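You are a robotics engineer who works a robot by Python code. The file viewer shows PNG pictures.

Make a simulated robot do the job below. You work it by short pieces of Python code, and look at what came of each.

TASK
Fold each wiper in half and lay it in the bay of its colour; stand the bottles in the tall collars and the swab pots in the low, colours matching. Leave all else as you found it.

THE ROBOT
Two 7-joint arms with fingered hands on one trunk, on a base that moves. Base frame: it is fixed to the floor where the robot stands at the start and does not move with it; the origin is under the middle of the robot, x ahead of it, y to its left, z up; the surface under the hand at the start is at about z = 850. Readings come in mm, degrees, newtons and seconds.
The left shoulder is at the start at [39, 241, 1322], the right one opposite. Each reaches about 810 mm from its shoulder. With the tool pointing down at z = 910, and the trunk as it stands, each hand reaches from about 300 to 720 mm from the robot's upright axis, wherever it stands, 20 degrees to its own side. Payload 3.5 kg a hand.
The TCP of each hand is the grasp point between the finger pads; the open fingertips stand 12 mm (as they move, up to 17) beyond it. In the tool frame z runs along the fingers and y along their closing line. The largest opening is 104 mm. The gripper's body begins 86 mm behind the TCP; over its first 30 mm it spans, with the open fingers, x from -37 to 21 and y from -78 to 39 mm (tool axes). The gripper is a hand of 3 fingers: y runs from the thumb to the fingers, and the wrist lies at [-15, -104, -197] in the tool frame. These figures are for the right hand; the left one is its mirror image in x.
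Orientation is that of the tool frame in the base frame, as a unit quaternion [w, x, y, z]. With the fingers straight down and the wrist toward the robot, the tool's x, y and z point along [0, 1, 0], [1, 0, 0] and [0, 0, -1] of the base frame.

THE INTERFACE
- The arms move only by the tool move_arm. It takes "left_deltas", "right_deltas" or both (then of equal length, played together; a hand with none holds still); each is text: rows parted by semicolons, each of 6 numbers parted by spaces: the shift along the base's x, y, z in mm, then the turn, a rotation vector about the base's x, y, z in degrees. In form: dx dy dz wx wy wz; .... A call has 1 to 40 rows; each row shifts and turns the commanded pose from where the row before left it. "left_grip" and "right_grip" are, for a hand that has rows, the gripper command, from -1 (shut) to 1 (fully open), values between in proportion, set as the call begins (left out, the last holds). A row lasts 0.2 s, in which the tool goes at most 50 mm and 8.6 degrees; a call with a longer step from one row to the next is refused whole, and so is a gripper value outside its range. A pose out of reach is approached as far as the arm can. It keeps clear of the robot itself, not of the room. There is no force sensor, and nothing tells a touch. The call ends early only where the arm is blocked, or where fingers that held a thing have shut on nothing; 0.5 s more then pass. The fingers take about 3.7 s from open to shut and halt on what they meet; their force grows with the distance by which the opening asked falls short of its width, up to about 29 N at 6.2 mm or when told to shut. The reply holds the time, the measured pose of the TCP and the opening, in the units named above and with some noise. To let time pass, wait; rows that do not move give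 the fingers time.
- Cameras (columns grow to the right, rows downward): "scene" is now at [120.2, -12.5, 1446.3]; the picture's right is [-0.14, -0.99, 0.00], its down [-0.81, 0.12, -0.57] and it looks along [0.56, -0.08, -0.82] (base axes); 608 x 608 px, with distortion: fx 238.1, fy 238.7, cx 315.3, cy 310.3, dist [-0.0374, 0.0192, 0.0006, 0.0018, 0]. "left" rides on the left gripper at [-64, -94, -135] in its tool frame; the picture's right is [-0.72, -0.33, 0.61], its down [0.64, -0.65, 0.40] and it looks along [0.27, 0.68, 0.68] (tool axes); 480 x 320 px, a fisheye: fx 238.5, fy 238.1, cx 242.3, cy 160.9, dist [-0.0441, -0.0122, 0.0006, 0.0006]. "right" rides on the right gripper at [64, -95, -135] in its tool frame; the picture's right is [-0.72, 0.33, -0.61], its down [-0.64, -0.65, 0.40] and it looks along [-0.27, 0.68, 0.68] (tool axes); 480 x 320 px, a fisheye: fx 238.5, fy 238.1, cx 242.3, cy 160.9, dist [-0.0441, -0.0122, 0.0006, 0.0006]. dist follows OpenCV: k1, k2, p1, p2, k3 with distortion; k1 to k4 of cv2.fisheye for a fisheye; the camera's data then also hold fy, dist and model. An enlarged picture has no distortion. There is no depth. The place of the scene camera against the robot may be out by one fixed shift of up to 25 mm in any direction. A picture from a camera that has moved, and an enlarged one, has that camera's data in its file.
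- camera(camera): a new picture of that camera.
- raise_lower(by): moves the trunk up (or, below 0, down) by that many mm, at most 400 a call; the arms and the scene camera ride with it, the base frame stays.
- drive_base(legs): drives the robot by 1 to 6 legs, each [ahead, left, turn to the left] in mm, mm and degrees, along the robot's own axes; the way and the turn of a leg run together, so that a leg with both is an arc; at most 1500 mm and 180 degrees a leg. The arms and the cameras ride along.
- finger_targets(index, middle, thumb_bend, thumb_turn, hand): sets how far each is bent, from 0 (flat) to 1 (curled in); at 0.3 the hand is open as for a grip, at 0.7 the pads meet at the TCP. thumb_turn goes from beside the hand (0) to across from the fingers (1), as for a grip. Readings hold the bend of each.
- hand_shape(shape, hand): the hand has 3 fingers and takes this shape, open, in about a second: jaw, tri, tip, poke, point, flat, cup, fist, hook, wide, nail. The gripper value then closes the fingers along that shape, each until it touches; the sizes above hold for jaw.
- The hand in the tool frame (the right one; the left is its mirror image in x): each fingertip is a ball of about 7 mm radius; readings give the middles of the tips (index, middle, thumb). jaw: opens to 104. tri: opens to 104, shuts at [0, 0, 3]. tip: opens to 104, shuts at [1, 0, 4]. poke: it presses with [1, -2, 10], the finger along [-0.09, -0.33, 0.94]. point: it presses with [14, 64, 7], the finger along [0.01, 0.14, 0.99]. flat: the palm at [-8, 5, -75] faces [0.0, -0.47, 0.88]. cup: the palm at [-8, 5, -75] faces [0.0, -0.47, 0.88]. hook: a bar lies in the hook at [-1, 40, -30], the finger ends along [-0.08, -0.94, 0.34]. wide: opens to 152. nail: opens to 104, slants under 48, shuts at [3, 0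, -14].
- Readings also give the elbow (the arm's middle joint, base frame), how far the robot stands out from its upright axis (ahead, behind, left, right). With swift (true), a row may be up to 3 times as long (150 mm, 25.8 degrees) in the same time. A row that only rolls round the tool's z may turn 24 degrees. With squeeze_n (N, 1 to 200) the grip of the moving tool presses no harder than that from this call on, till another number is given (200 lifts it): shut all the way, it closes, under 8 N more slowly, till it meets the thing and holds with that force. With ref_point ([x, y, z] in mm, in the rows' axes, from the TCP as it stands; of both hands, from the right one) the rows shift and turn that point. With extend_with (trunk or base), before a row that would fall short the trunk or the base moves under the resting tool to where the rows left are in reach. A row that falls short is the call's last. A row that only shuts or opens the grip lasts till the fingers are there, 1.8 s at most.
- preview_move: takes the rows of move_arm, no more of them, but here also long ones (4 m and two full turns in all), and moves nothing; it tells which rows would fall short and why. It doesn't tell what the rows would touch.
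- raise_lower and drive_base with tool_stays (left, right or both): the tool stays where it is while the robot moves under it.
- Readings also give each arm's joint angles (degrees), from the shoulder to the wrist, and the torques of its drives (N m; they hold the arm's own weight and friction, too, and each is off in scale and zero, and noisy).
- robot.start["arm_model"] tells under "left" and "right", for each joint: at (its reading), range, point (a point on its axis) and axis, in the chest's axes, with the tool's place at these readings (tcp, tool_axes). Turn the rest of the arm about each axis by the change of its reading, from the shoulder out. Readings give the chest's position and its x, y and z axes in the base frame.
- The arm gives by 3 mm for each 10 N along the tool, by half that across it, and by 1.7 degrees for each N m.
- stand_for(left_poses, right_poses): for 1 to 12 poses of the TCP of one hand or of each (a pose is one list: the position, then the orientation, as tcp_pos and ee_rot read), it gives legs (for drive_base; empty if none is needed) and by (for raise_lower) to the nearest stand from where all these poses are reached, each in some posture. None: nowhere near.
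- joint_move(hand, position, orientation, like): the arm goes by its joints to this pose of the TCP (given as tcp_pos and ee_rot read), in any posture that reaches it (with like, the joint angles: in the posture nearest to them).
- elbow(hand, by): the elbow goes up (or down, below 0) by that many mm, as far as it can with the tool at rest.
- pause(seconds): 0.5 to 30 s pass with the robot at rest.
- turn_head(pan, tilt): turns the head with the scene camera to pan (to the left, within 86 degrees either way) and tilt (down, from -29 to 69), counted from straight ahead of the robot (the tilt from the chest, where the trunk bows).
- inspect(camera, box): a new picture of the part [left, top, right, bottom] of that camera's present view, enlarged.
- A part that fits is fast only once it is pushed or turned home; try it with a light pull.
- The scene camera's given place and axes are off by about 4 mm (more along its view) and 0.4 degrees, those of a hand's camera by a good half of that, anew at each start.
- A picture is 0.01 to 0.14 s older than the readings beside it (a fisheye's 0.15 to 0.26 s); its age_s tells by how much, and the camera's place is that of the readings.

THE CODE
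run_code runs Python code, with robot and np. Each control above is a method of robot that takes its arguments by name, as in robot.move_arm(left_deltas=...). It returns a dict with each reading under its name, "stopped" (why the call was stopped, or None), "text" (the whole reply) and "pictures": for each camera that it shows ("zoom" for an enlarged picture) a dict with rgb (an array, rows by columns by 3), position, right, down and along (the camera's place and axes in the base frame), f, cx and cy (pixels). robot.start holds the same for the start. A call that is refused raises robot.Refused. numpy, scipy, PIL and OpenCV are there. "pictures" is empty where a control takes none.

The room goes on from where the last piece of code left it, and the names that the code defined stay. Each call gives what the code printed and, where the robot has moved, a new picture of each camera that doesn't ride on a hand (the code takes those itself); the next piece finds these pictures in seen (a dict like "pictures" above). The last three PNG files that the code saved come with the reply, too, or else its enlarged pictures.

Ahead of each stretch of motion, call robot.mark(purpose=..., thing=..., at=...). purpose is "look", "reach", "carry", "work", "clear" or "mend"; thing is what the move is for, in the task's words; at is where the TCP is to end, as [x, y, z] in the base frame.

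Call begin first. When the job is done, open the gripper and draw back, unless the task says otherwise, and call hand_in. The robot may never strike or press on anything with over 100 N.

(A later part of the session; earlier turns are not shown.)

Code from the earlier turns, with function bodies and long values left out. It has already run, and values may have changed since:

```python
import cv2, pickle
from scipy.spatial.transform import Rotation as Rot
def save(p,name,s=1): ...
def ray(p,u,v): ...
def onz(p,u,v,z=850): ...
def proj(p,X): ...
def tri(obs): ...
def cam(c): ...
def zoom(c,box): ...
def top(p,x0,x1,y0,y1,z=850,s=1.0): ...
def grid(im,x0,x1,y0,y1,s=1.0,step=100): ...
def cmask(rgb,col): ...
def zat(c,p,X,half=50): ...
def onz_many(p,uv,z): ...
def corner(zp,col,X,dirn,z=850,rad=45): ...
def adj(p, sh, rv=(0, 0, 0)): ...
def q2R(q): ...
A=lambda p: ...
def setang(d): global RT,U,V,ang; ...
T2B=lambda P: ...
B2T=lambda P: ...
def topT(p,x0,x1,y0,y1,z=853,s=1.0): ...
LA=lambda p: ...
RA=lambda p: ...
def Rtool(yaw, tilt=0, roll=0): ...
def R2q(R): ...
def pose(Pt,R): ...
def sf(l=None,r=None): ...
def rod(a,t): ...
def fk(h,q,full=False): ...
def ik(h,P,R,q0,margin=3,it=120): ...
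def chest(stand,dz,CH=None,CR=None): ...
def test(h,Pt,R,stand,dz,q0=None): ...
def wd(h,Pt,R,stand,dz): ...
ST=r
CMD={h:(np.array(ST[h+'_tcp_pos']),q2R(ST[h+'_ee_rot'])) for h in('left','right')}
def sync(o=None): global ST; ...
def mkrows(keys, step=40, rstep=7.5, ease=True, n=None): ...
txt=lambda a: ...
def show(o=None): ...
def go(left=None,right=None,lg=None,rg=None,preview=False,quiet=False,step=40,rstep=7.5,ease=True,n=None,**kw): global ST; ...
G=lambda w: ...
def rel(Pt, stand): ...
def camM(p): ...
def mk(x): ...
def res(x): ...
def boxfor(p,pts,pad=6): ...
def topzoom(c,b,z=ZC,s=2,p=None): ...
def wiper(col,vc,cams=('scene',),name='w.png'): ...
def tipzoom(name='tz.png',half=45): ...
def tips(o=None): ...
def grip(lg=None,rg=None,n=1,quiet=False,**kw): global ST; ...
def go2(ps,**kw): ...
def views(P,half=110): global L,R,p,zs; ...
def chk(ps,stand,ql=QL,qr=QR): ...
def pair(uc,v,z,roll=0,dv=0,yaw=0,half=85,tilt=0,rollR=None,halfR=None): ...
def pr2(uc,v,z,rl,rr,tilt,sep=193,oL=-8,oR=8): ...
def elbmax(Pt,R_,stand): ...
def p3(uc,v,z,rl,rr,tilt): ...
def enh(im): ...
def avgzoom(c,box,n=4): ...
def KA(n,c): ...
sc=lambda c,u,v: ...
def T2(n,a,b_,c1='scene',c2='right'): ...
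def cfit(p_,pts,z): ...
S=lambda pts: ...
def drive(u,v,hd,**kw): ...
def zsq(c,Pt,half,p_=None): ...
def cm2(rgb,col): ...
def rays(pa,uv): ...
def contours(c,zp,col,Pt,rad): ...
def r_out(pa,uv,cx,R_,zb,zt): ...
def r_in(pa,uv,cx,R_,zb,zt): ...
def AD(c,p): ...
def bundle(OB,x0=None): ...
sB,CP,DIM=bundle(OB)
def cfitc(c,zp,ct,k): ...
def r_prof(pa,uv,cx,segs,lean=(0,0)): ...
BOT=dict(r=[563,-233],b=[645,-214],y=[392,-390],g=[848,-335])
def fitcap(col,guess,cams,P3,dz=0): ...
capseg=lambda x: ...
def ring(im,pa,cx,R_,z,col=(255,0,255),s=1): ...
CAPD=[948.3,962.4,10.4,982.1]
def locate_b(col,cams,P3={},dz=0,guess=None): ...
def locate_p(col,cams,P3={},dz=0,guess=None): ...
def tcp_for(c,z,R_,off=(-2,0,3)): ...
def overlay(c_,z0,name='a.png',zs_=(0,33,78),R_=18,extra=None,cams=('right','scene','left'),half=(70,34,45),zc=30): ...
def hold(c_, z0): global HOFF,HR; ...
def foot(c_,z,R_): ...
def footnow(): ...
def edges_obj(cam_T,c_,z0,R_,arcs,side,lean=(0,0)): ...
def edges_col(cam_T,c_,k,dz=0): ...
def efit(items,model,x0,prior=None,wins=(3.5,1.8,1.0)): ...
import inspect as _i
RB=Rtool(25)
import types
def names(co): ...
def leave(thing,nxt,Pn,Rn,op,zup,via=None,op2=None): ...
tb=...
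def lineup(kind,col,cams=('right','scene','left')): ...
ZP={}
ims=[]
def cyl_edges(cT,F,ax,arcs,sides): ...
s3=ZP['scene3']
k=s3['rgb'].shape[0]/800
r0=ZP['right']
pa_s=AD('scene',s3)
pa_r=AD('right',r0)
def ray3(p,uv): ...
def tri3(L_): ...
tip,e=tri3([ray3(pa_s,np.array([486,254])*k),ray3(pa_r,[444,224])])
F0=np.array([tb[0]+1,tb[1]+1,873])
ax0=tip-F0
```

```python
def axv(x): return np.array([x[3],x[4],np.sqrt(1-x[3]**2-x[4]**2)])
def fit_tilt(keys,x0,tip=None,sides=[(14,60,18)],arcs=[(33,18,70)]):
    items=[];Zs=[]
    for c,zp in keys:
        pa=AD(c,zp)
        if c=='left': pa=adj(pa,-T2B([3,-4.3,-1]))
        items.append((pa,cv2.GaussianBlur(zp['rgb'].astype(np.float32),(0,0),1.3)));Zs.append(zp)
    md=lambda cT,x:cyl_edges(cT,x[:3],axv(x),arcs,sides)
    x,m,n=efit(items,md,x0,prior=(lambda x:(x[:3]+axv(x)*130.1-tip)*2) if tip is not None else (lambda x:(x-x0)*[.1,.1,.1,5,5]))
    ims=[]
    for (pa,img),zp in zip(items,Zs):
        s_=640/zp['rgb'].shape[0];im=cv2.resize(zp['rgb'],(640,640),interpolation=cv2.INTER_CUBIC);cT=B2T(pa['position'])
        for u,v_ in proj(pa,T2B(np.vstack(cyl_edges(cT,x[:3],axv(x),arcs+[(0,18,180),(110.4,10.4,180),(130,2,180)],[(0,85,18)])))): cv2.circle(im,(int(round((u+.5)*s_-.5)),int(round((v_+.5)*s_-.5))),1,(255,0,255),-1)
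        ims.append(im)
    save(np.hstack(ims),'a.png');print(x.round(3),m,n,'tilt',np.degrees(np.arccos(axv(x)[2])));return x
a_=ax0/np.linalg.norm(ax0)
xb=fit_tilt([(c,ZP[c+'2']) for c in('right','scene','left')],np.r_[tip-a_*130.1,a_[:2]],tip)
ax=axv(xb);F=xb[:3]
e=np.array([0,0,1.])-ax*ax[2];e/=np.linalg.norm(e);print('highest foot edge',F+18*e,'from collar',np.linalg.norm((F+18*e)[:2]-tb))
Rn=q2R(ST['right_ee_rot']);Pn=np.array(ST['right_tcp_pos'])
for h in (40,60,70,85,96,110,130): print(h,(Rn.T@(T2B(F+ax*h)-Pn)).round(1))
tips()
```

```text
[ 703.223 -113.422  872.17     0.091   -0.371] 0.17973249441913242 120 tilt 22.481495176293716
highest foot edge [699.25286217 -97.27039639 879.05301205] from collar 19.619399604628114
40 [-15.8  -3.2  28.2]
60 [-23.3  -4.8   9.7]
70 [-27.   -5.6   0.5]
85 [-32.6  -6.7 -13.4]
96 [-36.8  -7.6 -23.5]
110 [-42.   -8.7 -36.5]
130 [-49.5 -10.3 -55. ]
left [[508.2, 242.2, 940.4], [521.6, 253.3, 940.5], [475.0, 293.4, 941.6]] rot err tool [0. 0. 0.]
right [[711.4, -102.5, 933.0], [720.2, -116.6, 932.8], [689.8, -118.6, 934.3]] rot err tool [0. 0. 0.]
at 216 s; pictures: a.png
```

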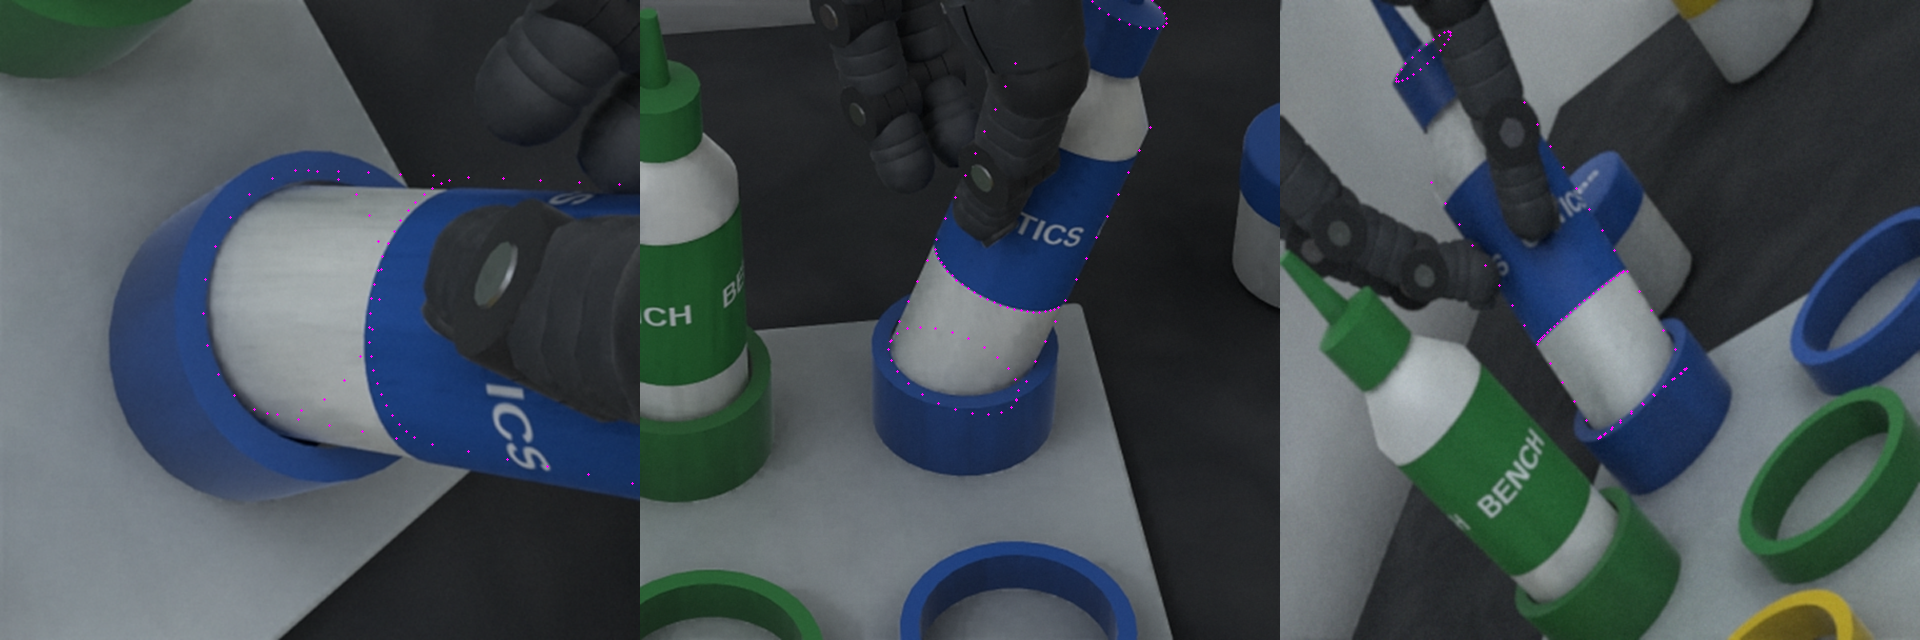

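```python
robot.mark(purpose='mend',thing='blue bottle',at=list(map(float,ST['right_tcp_pos'])))
grip(rg=G(60))
ims=[]
for c,hf in (('right',60),('scene',60),('left',34)):
    zp=zsq(c,[tb[0],tb[1]-(0 if c=='left' else 10),885 if c=='left' else 915],hf);ZP[c+'2']=zp
    ims.append(cv2.resize(zp['rgb'],(660,660),interpolation=cv2.INTER_CUBIC))
save(np.hstack(ims),'b.png')
```

```text
t 216.9 stopped None base [46.0, -2.0, 30.0] chest [91.2, 24.0, 1184.8] out [690.0, 240.0, 540.0, 520.0]
  left T [493.9 269.6 944.8] err [-0.  -0.1  0.1] rerr 0.0 open 45.9 bend [0.53, 0.52, 0.52, 1.0] q [80.8, 52.6, -74.2, 103.2, 91.4, -58.9, -18.8] elb [ 198.  498. 1128.]
     tips [[-6.0, 30.4, 4.2], [11.4, 30.2, 4.1], [0.1, -30.3, 3.2]] tq [11.21, 2.19, 7.1, 1.73, 0.1, 0.4, -0.01]
  right T [ 703.1 -113.   937.2] err [-0.1 -0.4 -0.1] rerr 0.0 open 60.7 bend [0.47, 0.47, 0.47, 1.0] q [102.7, 47.2, -105.3, 89.5, 69.2, -47.6, 41.5] elb [ 435. -377. 1191.]
     tips [[5.2, 36.2, 4.2], [-10.5, 37.4, 3.1], [0.7, -38.6, 2.2]] tq [13.53, -0.44, 7.38, -0.4, -0.18, 0.49, 0.01]
at 217 s; pictures: scene, b.png
```

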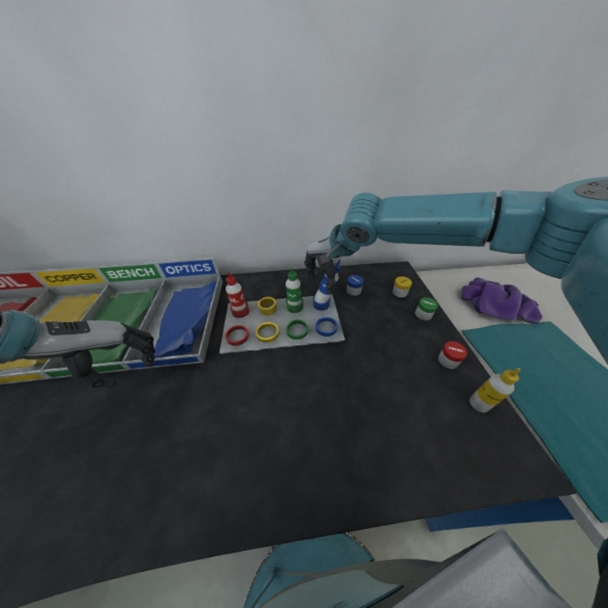

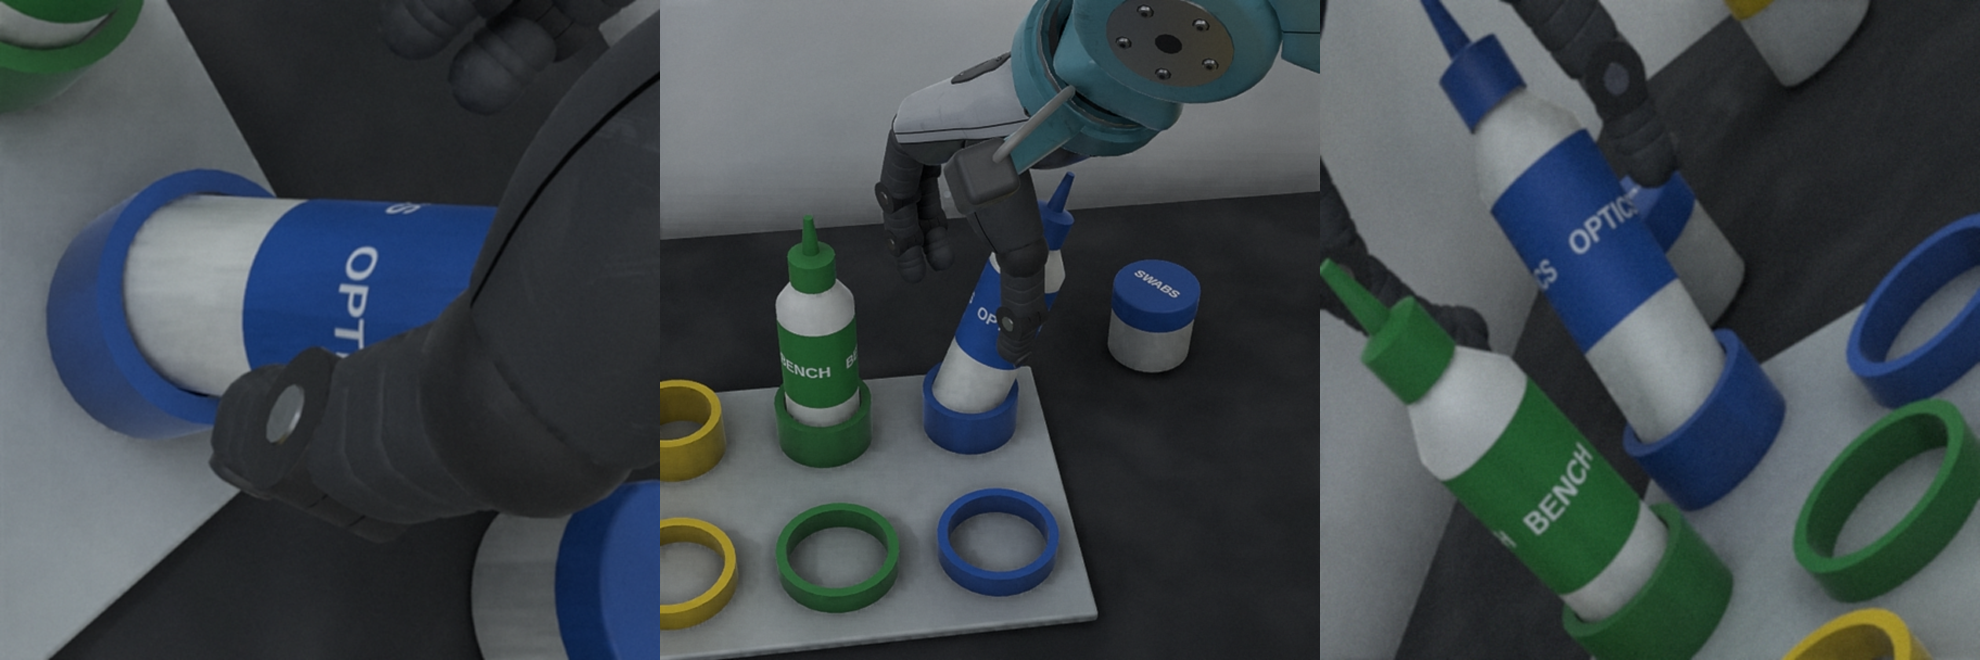

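```python
rv=np.cross([0,0,1.],T2B(ax));rv=rv/np.linalg.norm(rv)*np.arccos(ax[2])
Rlean=lambda f_: Rot.from_rotvec(rv*f_).as_matrix()@RB
Fr=F+np.array([-.5,-.8,0])   # as the hand camera sees it
Pg=Fr+ax*68-B2T(Rlean(1)@np.array([-1,-1.5,3]))
print(Pg,B2T(CMD['right'][0]))
o=go(right=[(Pg,Rlean(1))],preview=True)
if 'every row is in reach' in o['text']:
    robot.mark(purpose='mend',thing='blue bottle',at=list(map(float,T2B(Pg))))
    go(right=[(Pg,Rlean(1))],step=10,rstep=5)
    for c,hf in (('right',60),('scene',60),('left',34)):
        ZP[c+'2']=zsq(c,[tb[0],tb[1]-(0 if c=='left' else 10),885 if c=='left' else 915],hf)
    xb2=fit_tilt([(c,ZP[c+'2']) for c in('right','scene','left') if ZP[c+'2'] is not None],xb)
    Rn=q2R(ST['right_ee_rot']);Pn=np.array(ST['right_tcp_pos'])
    for h in (0,68,130): print(h,(Rn.T@(T2B(xb2[:3]+axv(xb2)*h)-Pn)).round(1))
```

```text
[ 710.1640999  -139.13968709  938.26071946] [ 703.25834387 -112.58508686  937.3       ]
5 rows: every row is in reach
right fingertips at the last pose, as now bent (base frame): [[743.0, 101.0, 939.0], [754.0, 90.0, 933.0], [691.0, 48.0, 932.0]]
t 218.5 stopped None base [46.0, -2.0, 30.0] chest [91.3, 23.9, 1184.8] out [690.0, 240.0, 530.0, 540.0]
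  left T [493.9 269.6 944.8] err [-0.  -0.1  0.1] rerr 0.0 open 45.9 bend [0.53, 0.52, 0.52, 1.0] q [80.8, 52.6, -74.2, 103.2, 91.4, -58.8, -18.9] elb [ 198.  498. 1128.]
     tips [[-6.0, 30.4, 4.2], [11.4, 30.2, 4.1], [0.1, -30.3, 3.2]] tq [11.51, 2.01, 7.34, 1.36, 0.1, 0.38, -0.01]
  right T [ 710.5 -139.5  938.9] err [ 0.3 -0.4  0.6] rerr 0.4 open 60.7 bend [0.47, 0.47, 0.47, 1.0] q [92.0, 56.5, -94.8, 81.8, 100.3, -34.3, 14.1] elb [ 408. -418. 1159.]
     tips [[5.2, 36.2, 4.2], [-10.5, 37.4, 3.1], [0.7, -38.6, 2.2]] tq [12.25, 0.72, 7.53, 0.22, 0.15, 0.79, 0.03]
[ 703.359 -113.404  871.845    0.107   -0.377] 0.08962248284725065 110 tilt 23.056974620132983
0 [-0.4 -1.2 72.3]
68 [-1.3  0.   4.3]
130 [ -2.2   1.1 -57.7]
at 218 s; pictures: scene, a.png
```

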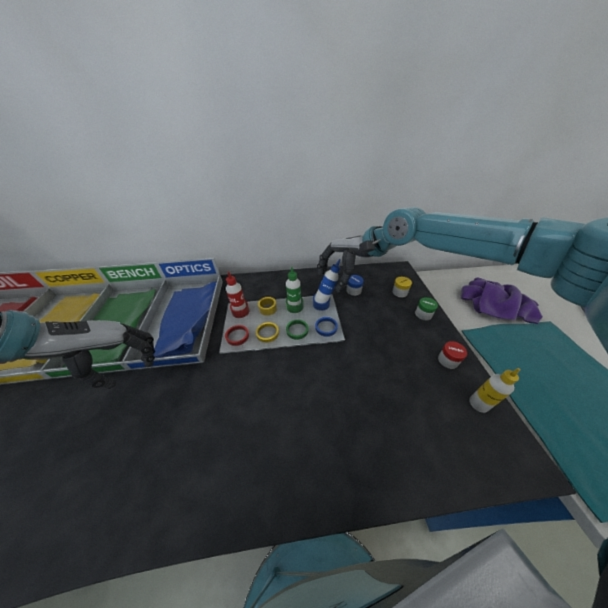

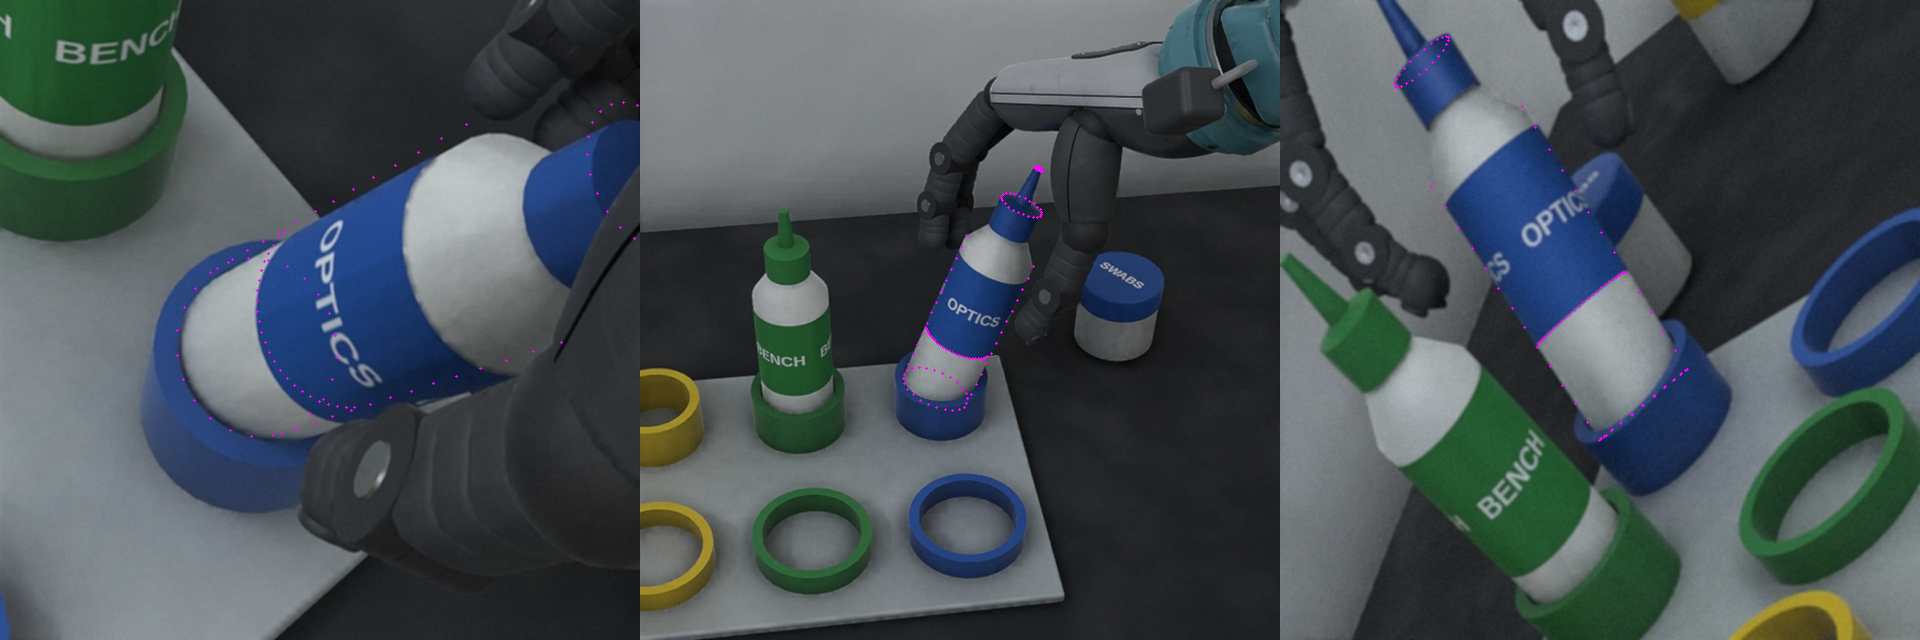

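```python
zp=ZP['right2'];pa=AD('right',zp);img=cv2.GaussianBlur(zp['rgb'].astype(np.float32),(0,0),1.3)
axm=axv(xb)
for x0 in (xb[:3]+[-1,-2,0],xb[:3]+[0,-1,-1],xb[:3]+[-2,-2,1]):
    x,m,n=efit([(pa,img)],lambda cT,x:cyl_edges(cT,x[:3],axv(x),[(33,18,75)],[(12,66,18)]),np.r_[x0,xb[3:]],prior=lambda x:(x-np.r_[x0,xb[3:]])*[.1,.1,.1,20,20])
    print(x.round(3),round(m,2),n,[(Rn.T@(T2B(x[:3]+axv(x)*h)-Pn)).round(1) for h in (0,68)])
```

```text
[ 702.316 -116.014  874.064    0.063   -0.376] 0.09 56 [array([-1.3, -3. , 69.4]), array([-0.9, -4.5,  1.4])]
[ 702.364 -115.987  873.989    0.063   -0.376] 0.09 56 [array([-1.3, -3. , 69.4]), array([-0.9, -4.5,  1.5])]
[ 702.112 -116.029  874.135    0.067   -0.377] 0.09 55 [array([-1.2, -3.2, 69.3]), array([-0.9, -4.4,  1.3])]
at 218 s; pictures: none, as the robot has not moved
```

```python
o=grip(rg=-1,n=1,squeeze_n=16)
print([k for k in o if 'open' in k])
tp=np.array(o['right_fingertips'] if 'right_fingertips' in o else [[0]])
for c,hf in (('right',60),('scene',60),('left',34)):
    ZP[c+'2']=zsq(c,[tb[0],tb[1]-(0 if c=='left' else 10),885 if c=='left' else 915],hf)
xb3=fit_tilt([(c,ZP[c+'2']) for c in('scene','left')],xb2)
```

```text
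t 220.6 stopped None base [46.0, -2.0, 30.0] chest [91.2, 24.0, 1184.8] out [680.0, 240.0, 540.0, 540.0]
  left T [493.8 269.7 944.8] err [-0.1 -0.1  0.1] rerr 0.0 open 45.9 bend [0.53, 0.52, 0.52, 1.0] q [80.8, 52.6, -74.2, 103.2, 91.4, -58.9, -18.8] elb [ 198.  498. 1128.]
     tips [[-6.0, 30.4, 4.2], [11.4, 30.2, 4.1], [0.1, -30.3, 3.2]] tq [10.84, 2.24, 7.16, 1.31, 0.11, 0.41, -0.04]
  right T [ 710.2 -139.   938.8] err [0.  0.1 0.5] rerr 0.3 open 27.0 bend [0.6, 0.61, 0.57, 1.0] q [92.1, 56.5, -94.9, 81.9, 100.1, -34.2, 14.4] elb [ 408. -418. 1159.]
     tips [[6.3, 19.1, 4.2], [-11.8, 18.7, 3.3], [0.2, -25.0, 2.2]] tq [12.13, 1.14, 7.37, -0.08, 0.08, 0.66, -0.08]
['left_opening', 'right_opening']
[ 703.242 -113.364  872.155    0.095   -0.375] 0.1200217230606153 100 tilt 22.767368487243793
at 221 s; pictures: scene, a.png
```

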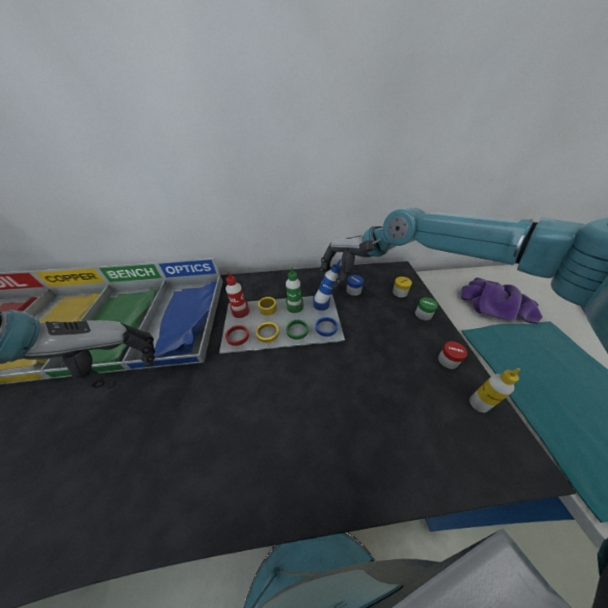

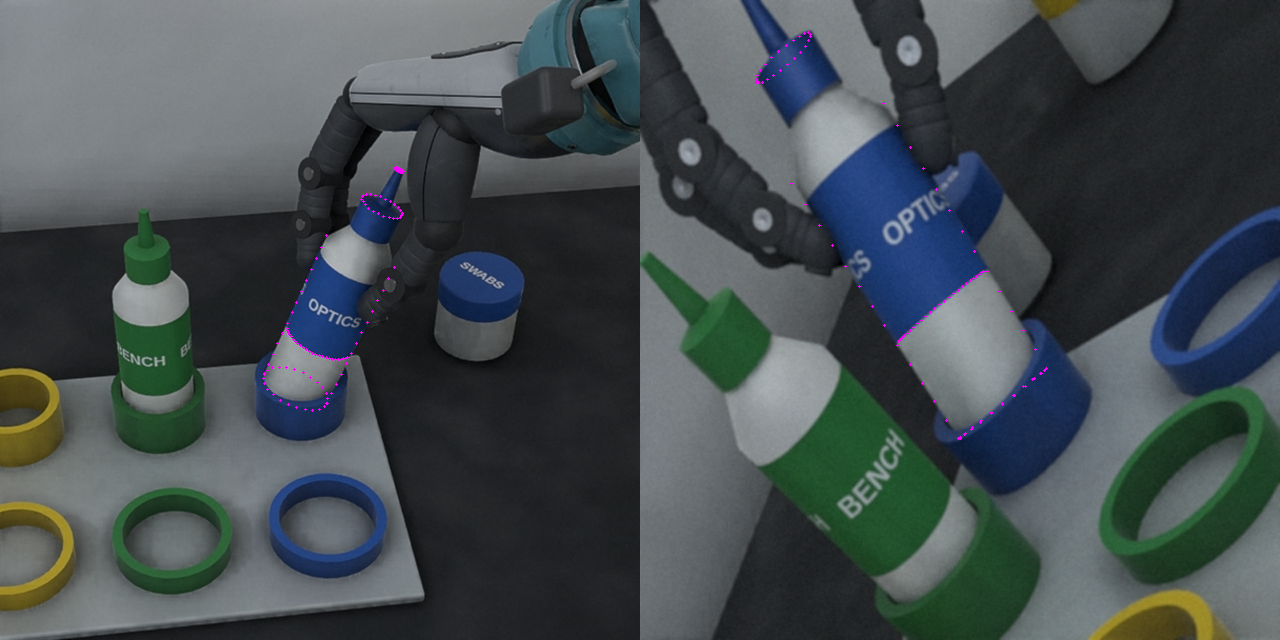

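```python
Fm=np.array([703.0,-114.2,872.8]);hd=np.r_[ax[:2]/np.linalg.norm(ax[:2])]
HOFF=CMD['right'][1].T@(T2B(Fm)-CMD['right'][0]);print(HOFF)
W=[foot(Fm[:2]+hd*h_,Fm[2]+dz_,Rlean(f_)) for f_,h_,dz_ in ((.97,1.1,2.3),(.75,2.2,2.3),(.4,2.7,1.5),(0,2.9,0))]
o=go(right=W,preview=True)
if 'every row is in reach' in o['text']:
    robot.mark(purpose='mend',thing='blue bottle',at=list(map(float,T2B(foot(Fm[:2]+hd*2.9,856,RB)[0]))))
    go(right=W,step=5,rstep=3.5)
    print(footnow())
    for c,hf in (('right',60),('scene',45),('left',34)):
        ZP[c+'2']=zsq(c,[tb[0],tb[1],885 if c=='left' else 905],hf)
    xb4=fit_tilt([(c,ZP[c+'2']) for c in('right','scene','left')],np.r_[tb,872.5,0,0])
```

```text
[-0.85774152 -1.19259452 70.400711  ]
4 rows: every row is in reach
right fingertips at the last pose, as now bent (base frame): [[718.0, 110.0, 939.0], [729.0, 97.0, 940.0], [689.0, 76.0, 940.0]]
t 222.7 stopped None base [46.0, -2.0, 30.0] chest [91.6, 24.1, 1183.9] out [680.0, 240.0, 540.0, 520.0]
  left T [494.  269.6 944.8] err [ 0.1 -0.1  0.1] rerr 0.0 open 45.9 bend [0.53, 0.52, 0.52, 1.0] q [80.9, 52.7, -74.1, 103.3, 91.5, -59.0, -18.8] elb [ 198.  498. 1127.]
     tips [[-6.0, 30.4, 4.2], [11.4, 30.2, 4.1], [0.1, -30.3, 3.2]] tq [11.05, 2.26, 6.97, 1.6, 0.1, 0.35, 0.0]
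  right T [ 704.8 -115.8  943. ] err [ 0.4 -0.  -0.2] rerr 0.1 open 25.5 bend [0.61, 0.62, 0.58, 1.0] q [103.7, 47.6, -105.5, 89.6, 70.0, -47.9, 40.9] elb [ 435. -379. 1194.]
     tips [[7.0, 19.6, 5.5], [-11.8, 18.7, 3.3], [0.2, -25.0, 2.2]] tq [14.01, -0.67, 7.99, -0.39, -0.13, 0.46, 0.0]
[ 704.18949438 -117.14267566  872.60002286]
[ 704.163 -118.129  870.755    0.008    0.003] 0.21480594727502741 129 tilt 0.5181132087962668
at 223 s; pictures: scene, a.png
```

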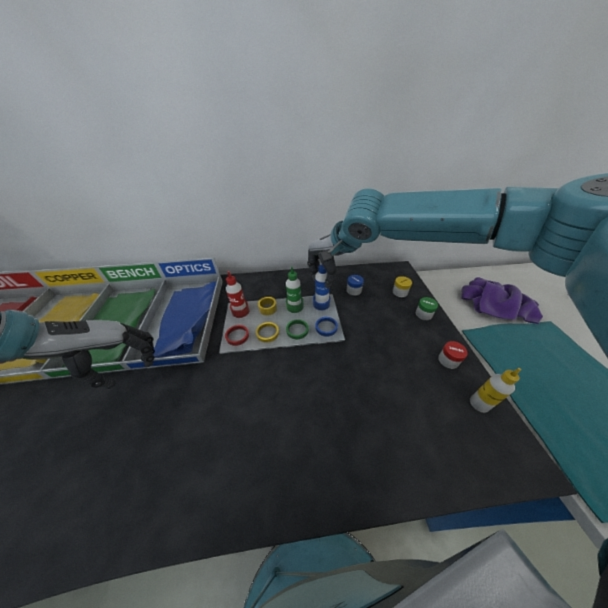

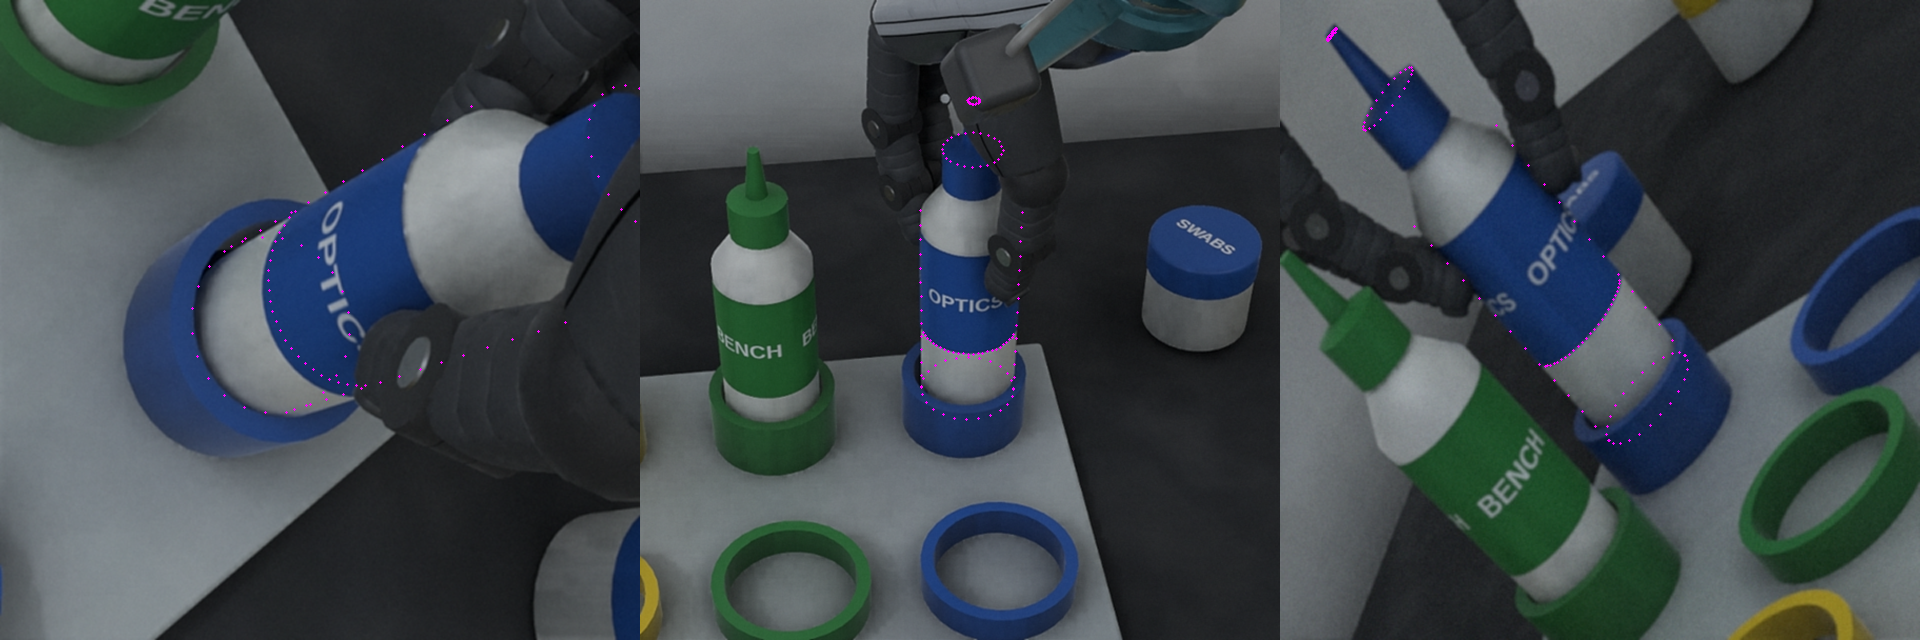

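```python
t2=Fm[:2]+hd*2.9+[-.2,.9]
go(right=[foot(t2,857.3,RB)],step=7)
print(footnow())
for c,hf in (('right',60),('scene',45),('left',34)):
    ZP[c+'2']=zsq(c,[tb[0],tb[1],885 if c=='left' else 905],hf)
xb4=fit_tilt([(c,ZP[c+'2']) for c in('right','scene','left')],np.r_[tb,856,0,0],sides=[(28,60,18)])
```

```text
t 223.8 stopped None base [46.0, -2.0, 30.0] chest [91.1, 23.9, 1184.0] out [680.0, 240.0, 540.0, 520.0]
  left T [493.5 269.6 945.1] err [-0.3 -0.1  0.4] rerr 0.0 open 45.9 bend [0.53, 0.52, 0.52, 1.0] q [80.9, 52.7, -74.1, 103.3, 91.5, -59.0, -18.8] elb [ 198.  498. 1127.]
     tips [[-6.0, 30.4, 4.2], [11.4, 30.2, 4.1], [0.1, -30.3, 3.2]] tq [11.07, 2.34, 6.81, 1.27, 0.08, 0.43, -0.03]
  right T [ 704.2 -115.1  929.6] err [-0.  -0.2  1.9] rerr 0.2 open 25.5 bend [0.61, 0.62, 0.58, 1.0] q [101.9, 47.4, -105.6, 89.3, 68.2, -46.6, 41.9] elb [ 435. -377. 1187.]
     tips [[7.3, 17.5, 4.6], [-11.3, 18.3, 2.7], [0.2, -25.0, 2.2]] tq [11.79, -1.2, 6.68, -0.35, -0.08, 0.45, 0.01]
[ 703.551443   -116.23179407  859.19655021]
[ 703.405 -116.739  858.192    0.009    0.   ] 0.1870245618010085 119 tilt 0.5243830617096824
at 224 s; pictures: scene, a.png
```

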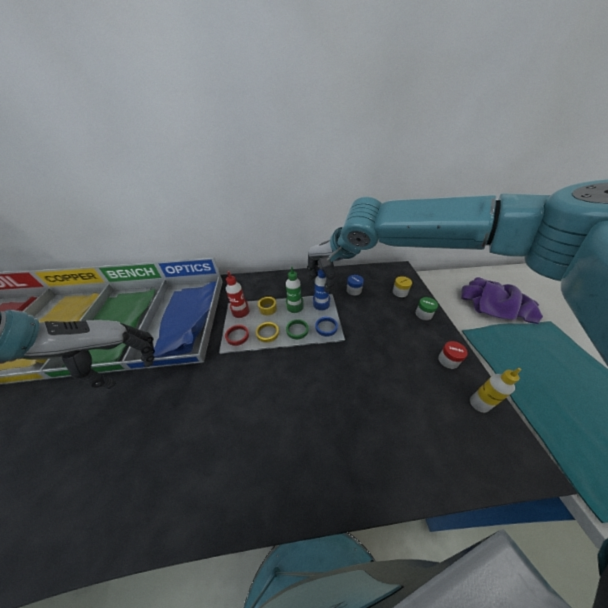

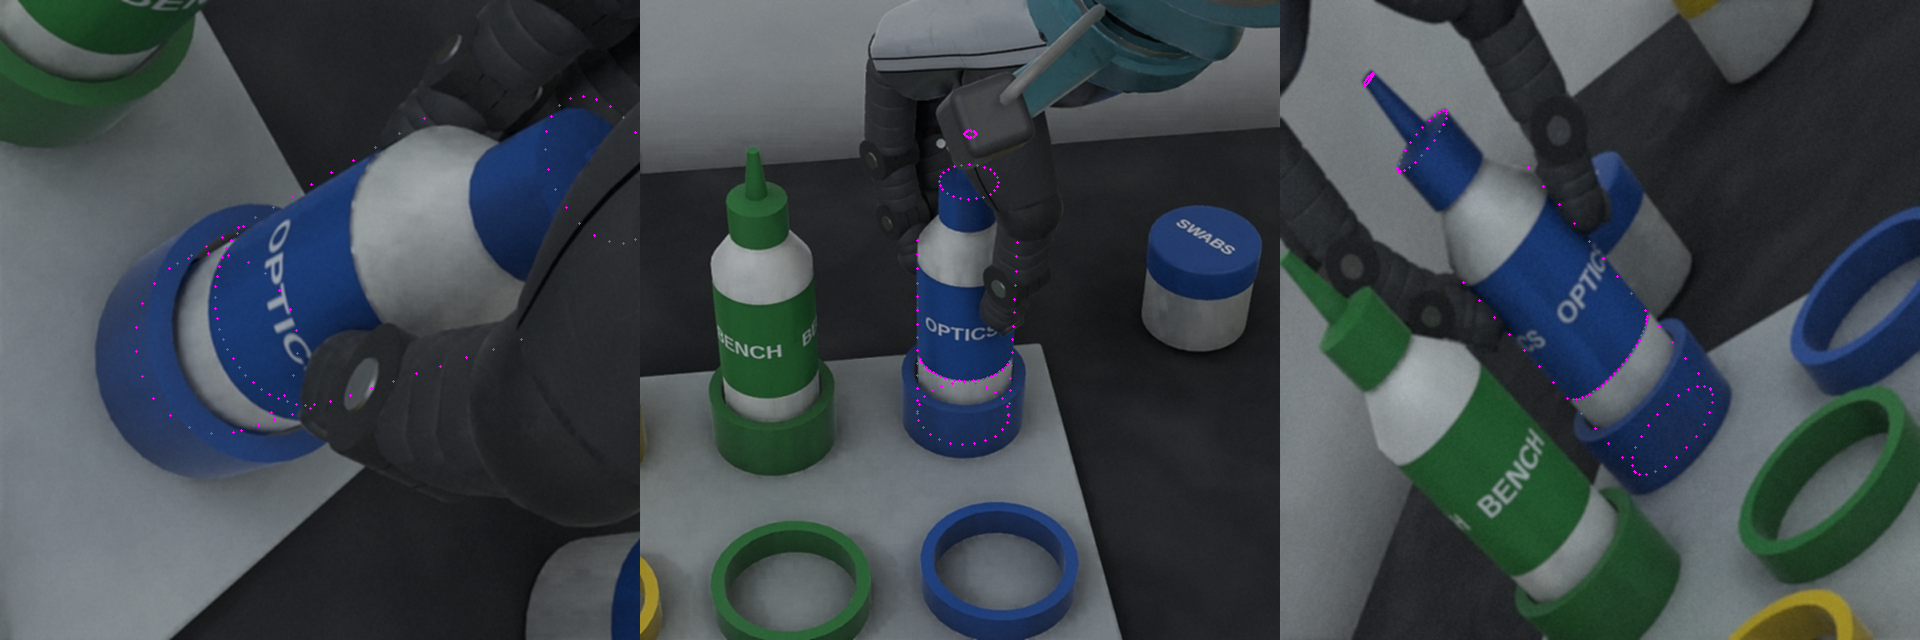

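```python
RY=Rtool(60)
if leave('blue bottle','yellow bottle',tcp_for(BOT['y'],1000,RY,off=(-1.5,-1.5,3)),RY,56,1008,via=[([560,-250,1016],Rtool(42))]):
    ly=locate_b('y',['right','scene'])
    views(list(BOT['y'])+[920],150)
```

```text
15 rows: every row is in reach
right fingertips at the last pose, as now bent (base frame): [[469.0, -237.0, 998.0], [486.0, -241.0, 1000.0], [466.0, -280.0, 1000.0]]
t 229.0 stopped None base [46.0, -1.9, 30.0] chest [90.8, 23.8, 1186.6] out [550.0, 240.0, 530.0, 570.0]
  left T [493.9 269.6 944.5] err [-0.  -0.1 -0.2] rerr 0.0 open 45.9 bend [0.53, 0.52, 0.52, 1.0] q [80.5, 52.5, -74.3, 103.0, 91.4, -58.6, -19.0] elb [ 198.  497. 1129.]
     tips [[-6.0, 30.4, 4.2], [11.4, 30.2, 4.1], [0.1, -30.3, 3.2]] tq [11.51, 2.31, 7.07, 2.08, 0.1, 0.34, -0.01]
  right T [ 377.2 -381.1 1002.9] err [-0.   0.1 -0.1] rerr 0.3 open 55.5 bend [0.48, 0.49, 0.49, 1.0] q [119.8, 130.2, -95.4, 129.6, 113.2, -81.0, -45.0] elb [  72. -512. 1118.]
     tips [[6.1, 35.1, 4.5], [-10.6, 35.4, 3.9], [0.3, -35.3, 3.3]] tq [-2.01, -4.67, 5.84, 0.26, 0.54, 0.31, -0.02]
 bottle y right [ 378.  -386.6] 0.1
 bottle y scene [ 377.9 -383.1] 0.15
at 229 s; pictures: scene, LR.png, sz.png
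```

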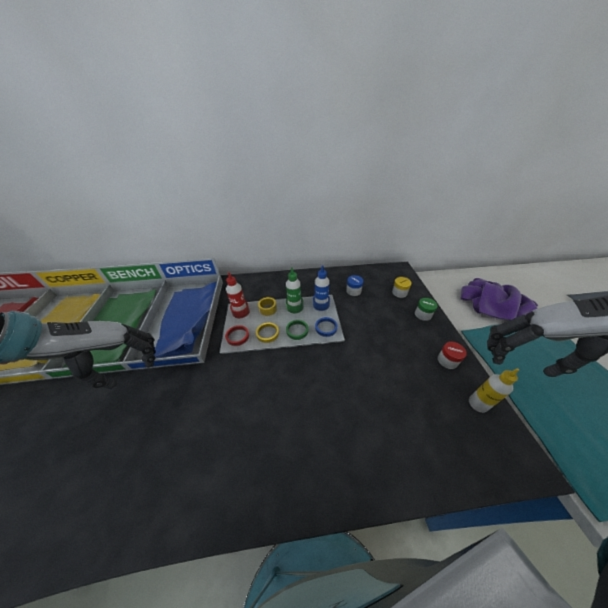

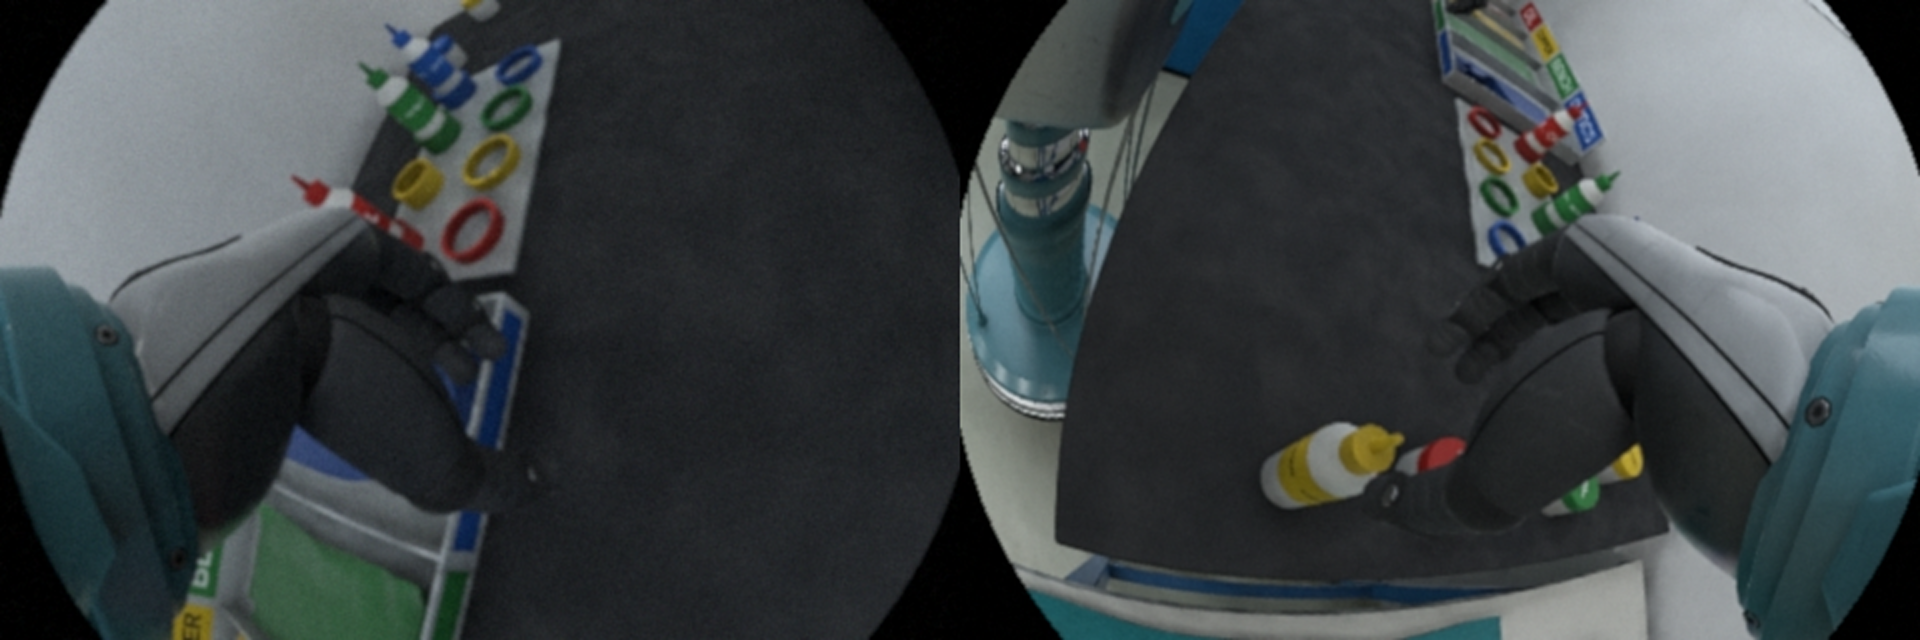

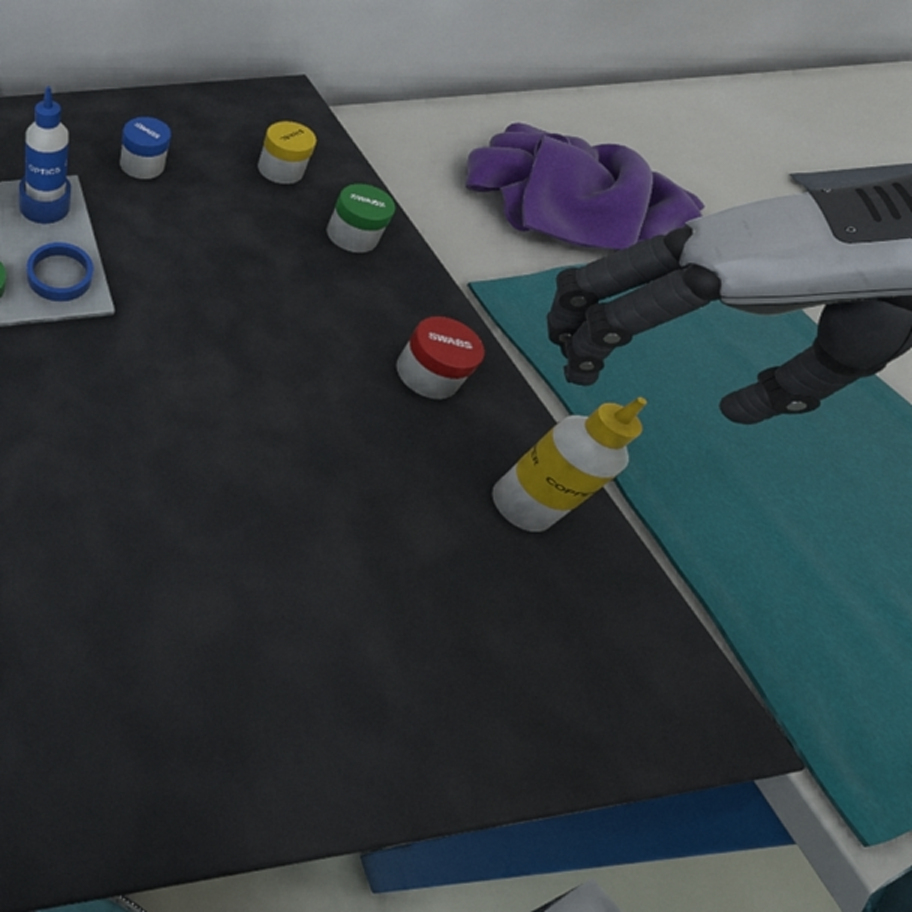

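```python
cy=ly['right']*.75+ly['scene']*.25
Pg=tcp_for(cy,921,RY,off=(-1.2,-2.6,3))
robot.mark(purpose='reach',thing='yellow bottle',at=list(map(float,T2B(Pg))))
go(right=[(Pg,RY)],step=28,quiet=True)
o=grip(rg=-1,n=1,squeeze_n=16)
ly2=locate_b('y',['scene','right'])
if 23<o['right_opening']<36:
    hold(cy+.4*(ly2['scene']-ly['scene']),852);print(HOFF)
    ty=CP['T','y']
    W=[foot(cy+[0,3],885,RY),foot([400,-300],912,Rtool(55)),foot([510,-90],915,Rtool(38)),foot([620,18],908,RB),foot(ty-[10,1],902,RB),foot(ty+[.8,-.6],887.5,RB)]
    o=go(right=W,preview=True)
    if 'every row is in reach' in o['text']:
        robot.mark(purpose='carry',thing='yellow bottle',at=list(map(float,T2B(foot(ty,856,RB)[0]))))
        go(right=W,step=38)
        xx=lineup('T','y',cams=('right','scene'));xx3=lineup('T','y');print(footnow(),ty)
```

```text
t 231.9 stopped None base [46.0, -2.0, 30.0] chest [91.0, 23.8, 1185.9] out [550.0, 240.0, 530.0, 580.0]
  left T [493.9 269.6 944.8] err [-0.  -0.1  0.1] rerr 0.0 open 45.9 bend [0.53, 0.52, 0.52, 1.0] q [80.7, 52.6, -74.3, 103.1, 91.4, -58.7, -19.0] elb [ 198.  498. 1128.]
     tips [[-6.0, 30.4, 4.2], [11.4, 30.2, 4.1], [0.1, -30.3, 3.2]] tq [11.36, 1.75, 6.57, 1.44, 0.19, 0.39, -0.04]
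  right T [ 377.9 -382.9  923.7] err [-0.3 -0.  -0.3] rerr 0.4 open 29.2 bend [0.59, 0.59, 0.59, 1.0] q [119.1, 132.9, -111.2, 127.8, 104.9, -70.5, -53.5] elb [  60. -505. 1107.]
     tips [[6.0, 22.1, 4.1], [-10.8, 21.1, 3.3], [-0.1, -22.0, 2.9]] tq [-1.57, -3.95, 6.17, 1.39, 0.57, 0.31, 0.03]
 bottle y scene [ 379.1 -381.8] 0.24
 bottle y right [ 379.5 -383.1] 0.2
[-1.80126945 -2.12027656 71.68445742]
17 rows: right hand would fall short: row 5, 6, 7 (row 5: joint 4 at its end (1 is at the shoulder); short by 29.0 mm and 2.0 degrees; another posture of the arm reaches the last pose; with extend_with the robot looks for a place from which the rows are in reach)
right fingertips at the last pose, as now bent (base frame): [[681.0, 257.0, 955.0], [691.0, 243.0, 955.0], [652.0, 223.0, 956.0]]
at 232 s; pictures: scene, 712_zoom.png, 714_zoom.png
```

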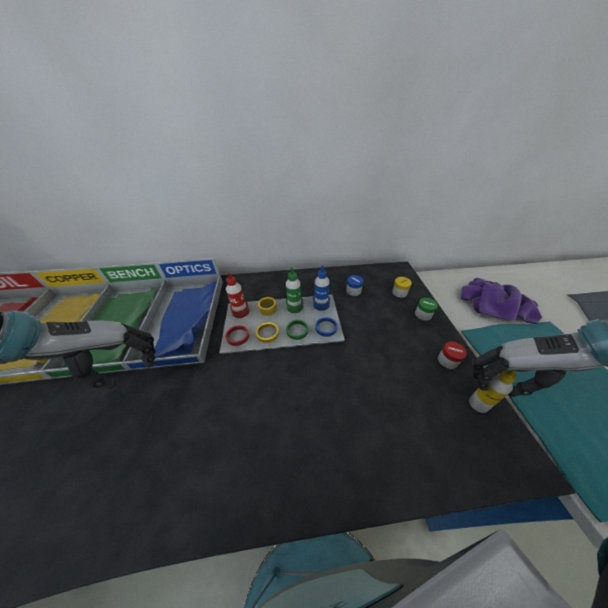

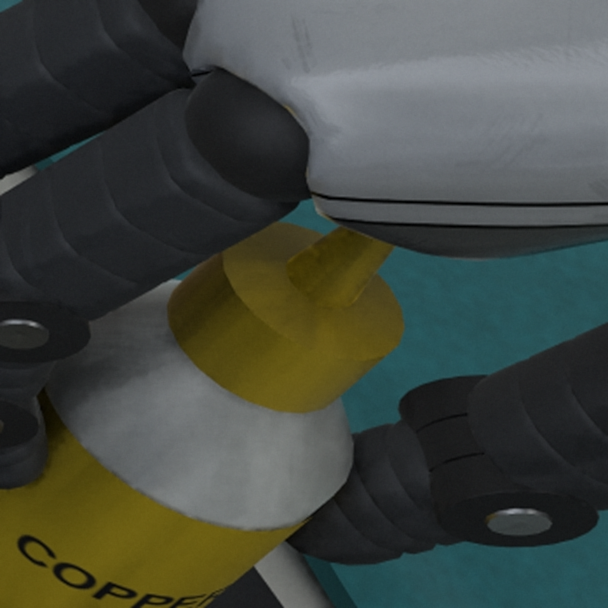

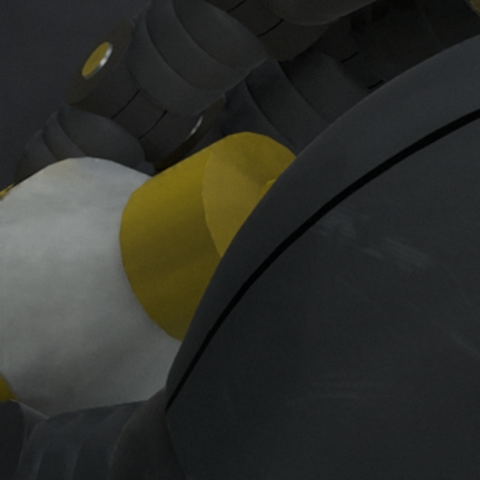

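```python
hold(cy+[.8,1.4],852)
W=[foot(cy+[3,4],888,RY),foot([450,-315],915,Rtool(57)),foot([545,-150],915,Rtool(45)),foot([620,8],908,Rtool(28)),foot(ty-[10,1],902,RB),foot(ty+[.8,-.6],887.5,RB)]
o=go(right=W,preview=True)
if 'every row is in reach' in o['text']:
    robot.mark(purpose='carry',thing='yellow bottle',at=list(map(float,T2B(foot(ty,856,RB)[0]))))
    go(right=W,step=38)
    xx=lineup('T','y',cams=('right','scene'));xx3=lineup('T','y');print(footnow(),ty)
```

```text
17 rows: every row is in reach
right fingertips at the last pose, as now bent (base frame): [[680.0, 256.0, 955.0], [691.0, 243.0, 955.0], [651.0, 222.0, 956.0]]
t 236.0 stopped None base [46.0, -2.0, 30.0] chest [91.1, 24.0, 1185.3] out [720.0, 240.0, 530.0, 410.0]
  left T [493.9 269.6 944.8] err [-0.  -0.1  0.1] rerr 0.0 open 45.9 bend [0.53, 0.52, 0.52, 1.0] q [80.7, 52.6, -74.2, 103.2, 91.4, -58.8, -18.9] elb [ 198.  498. 1128.]
     tips [[-6.0, 30.4, 4.2], [11.4, 30.2, 4.1], [0.1, -30.3, 3.2]] tq [10.9, 2.2, 7.02, 1.39, 0.08, 0.47, 0.01]
  right T [707.6  34.  958.8] err [-0.2  0.8 -0.4] rerr 0.3 open 28.5 bend [0.6, 0.6, 0.59, 1.0] q [104.4, 23.2, -105.6, 74.8, 70.4, -51.7, 51.0] elb [ 471. -257. 1205.]
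     tips [[5.6, 21.3, 2.4], [-12.4, 20.7, 3.7], [-0.1, -22.0, 2.9]] tq [15.44, 0.53, 6.77, -0.54, -0.38, 0.59, 0.03]
  right collar seen off by [-2.3 -1.2  1.4] fit 0.10 98
  scene collar seen off by [ 0.1  0.  -0.7] fit 0.18 100
  foot - collar [1.  1.3] z 889.5 (reckoned 887.1) lean deg [-0.  -0.2] fit 0.08 191
  right collar seen off by [-2.3 -1.2  1.4] fit 0.10 100
  scene collar seen off by [ 0.   0.  -0.6] fit 0.17 100
  left collar seen off by [ 2.8 -2.5 -2.4] fit 0.16 101
  foot - collar [1.1 1.4] z 889.3 (reckoned 887.1) lean deg [ 0.2 -0.2] fit 0.16 285
[707.53629064  32.18153709 887.10546196] [706.67366594  31.84543505]
at 236 s; pictures: scene, a.png
```

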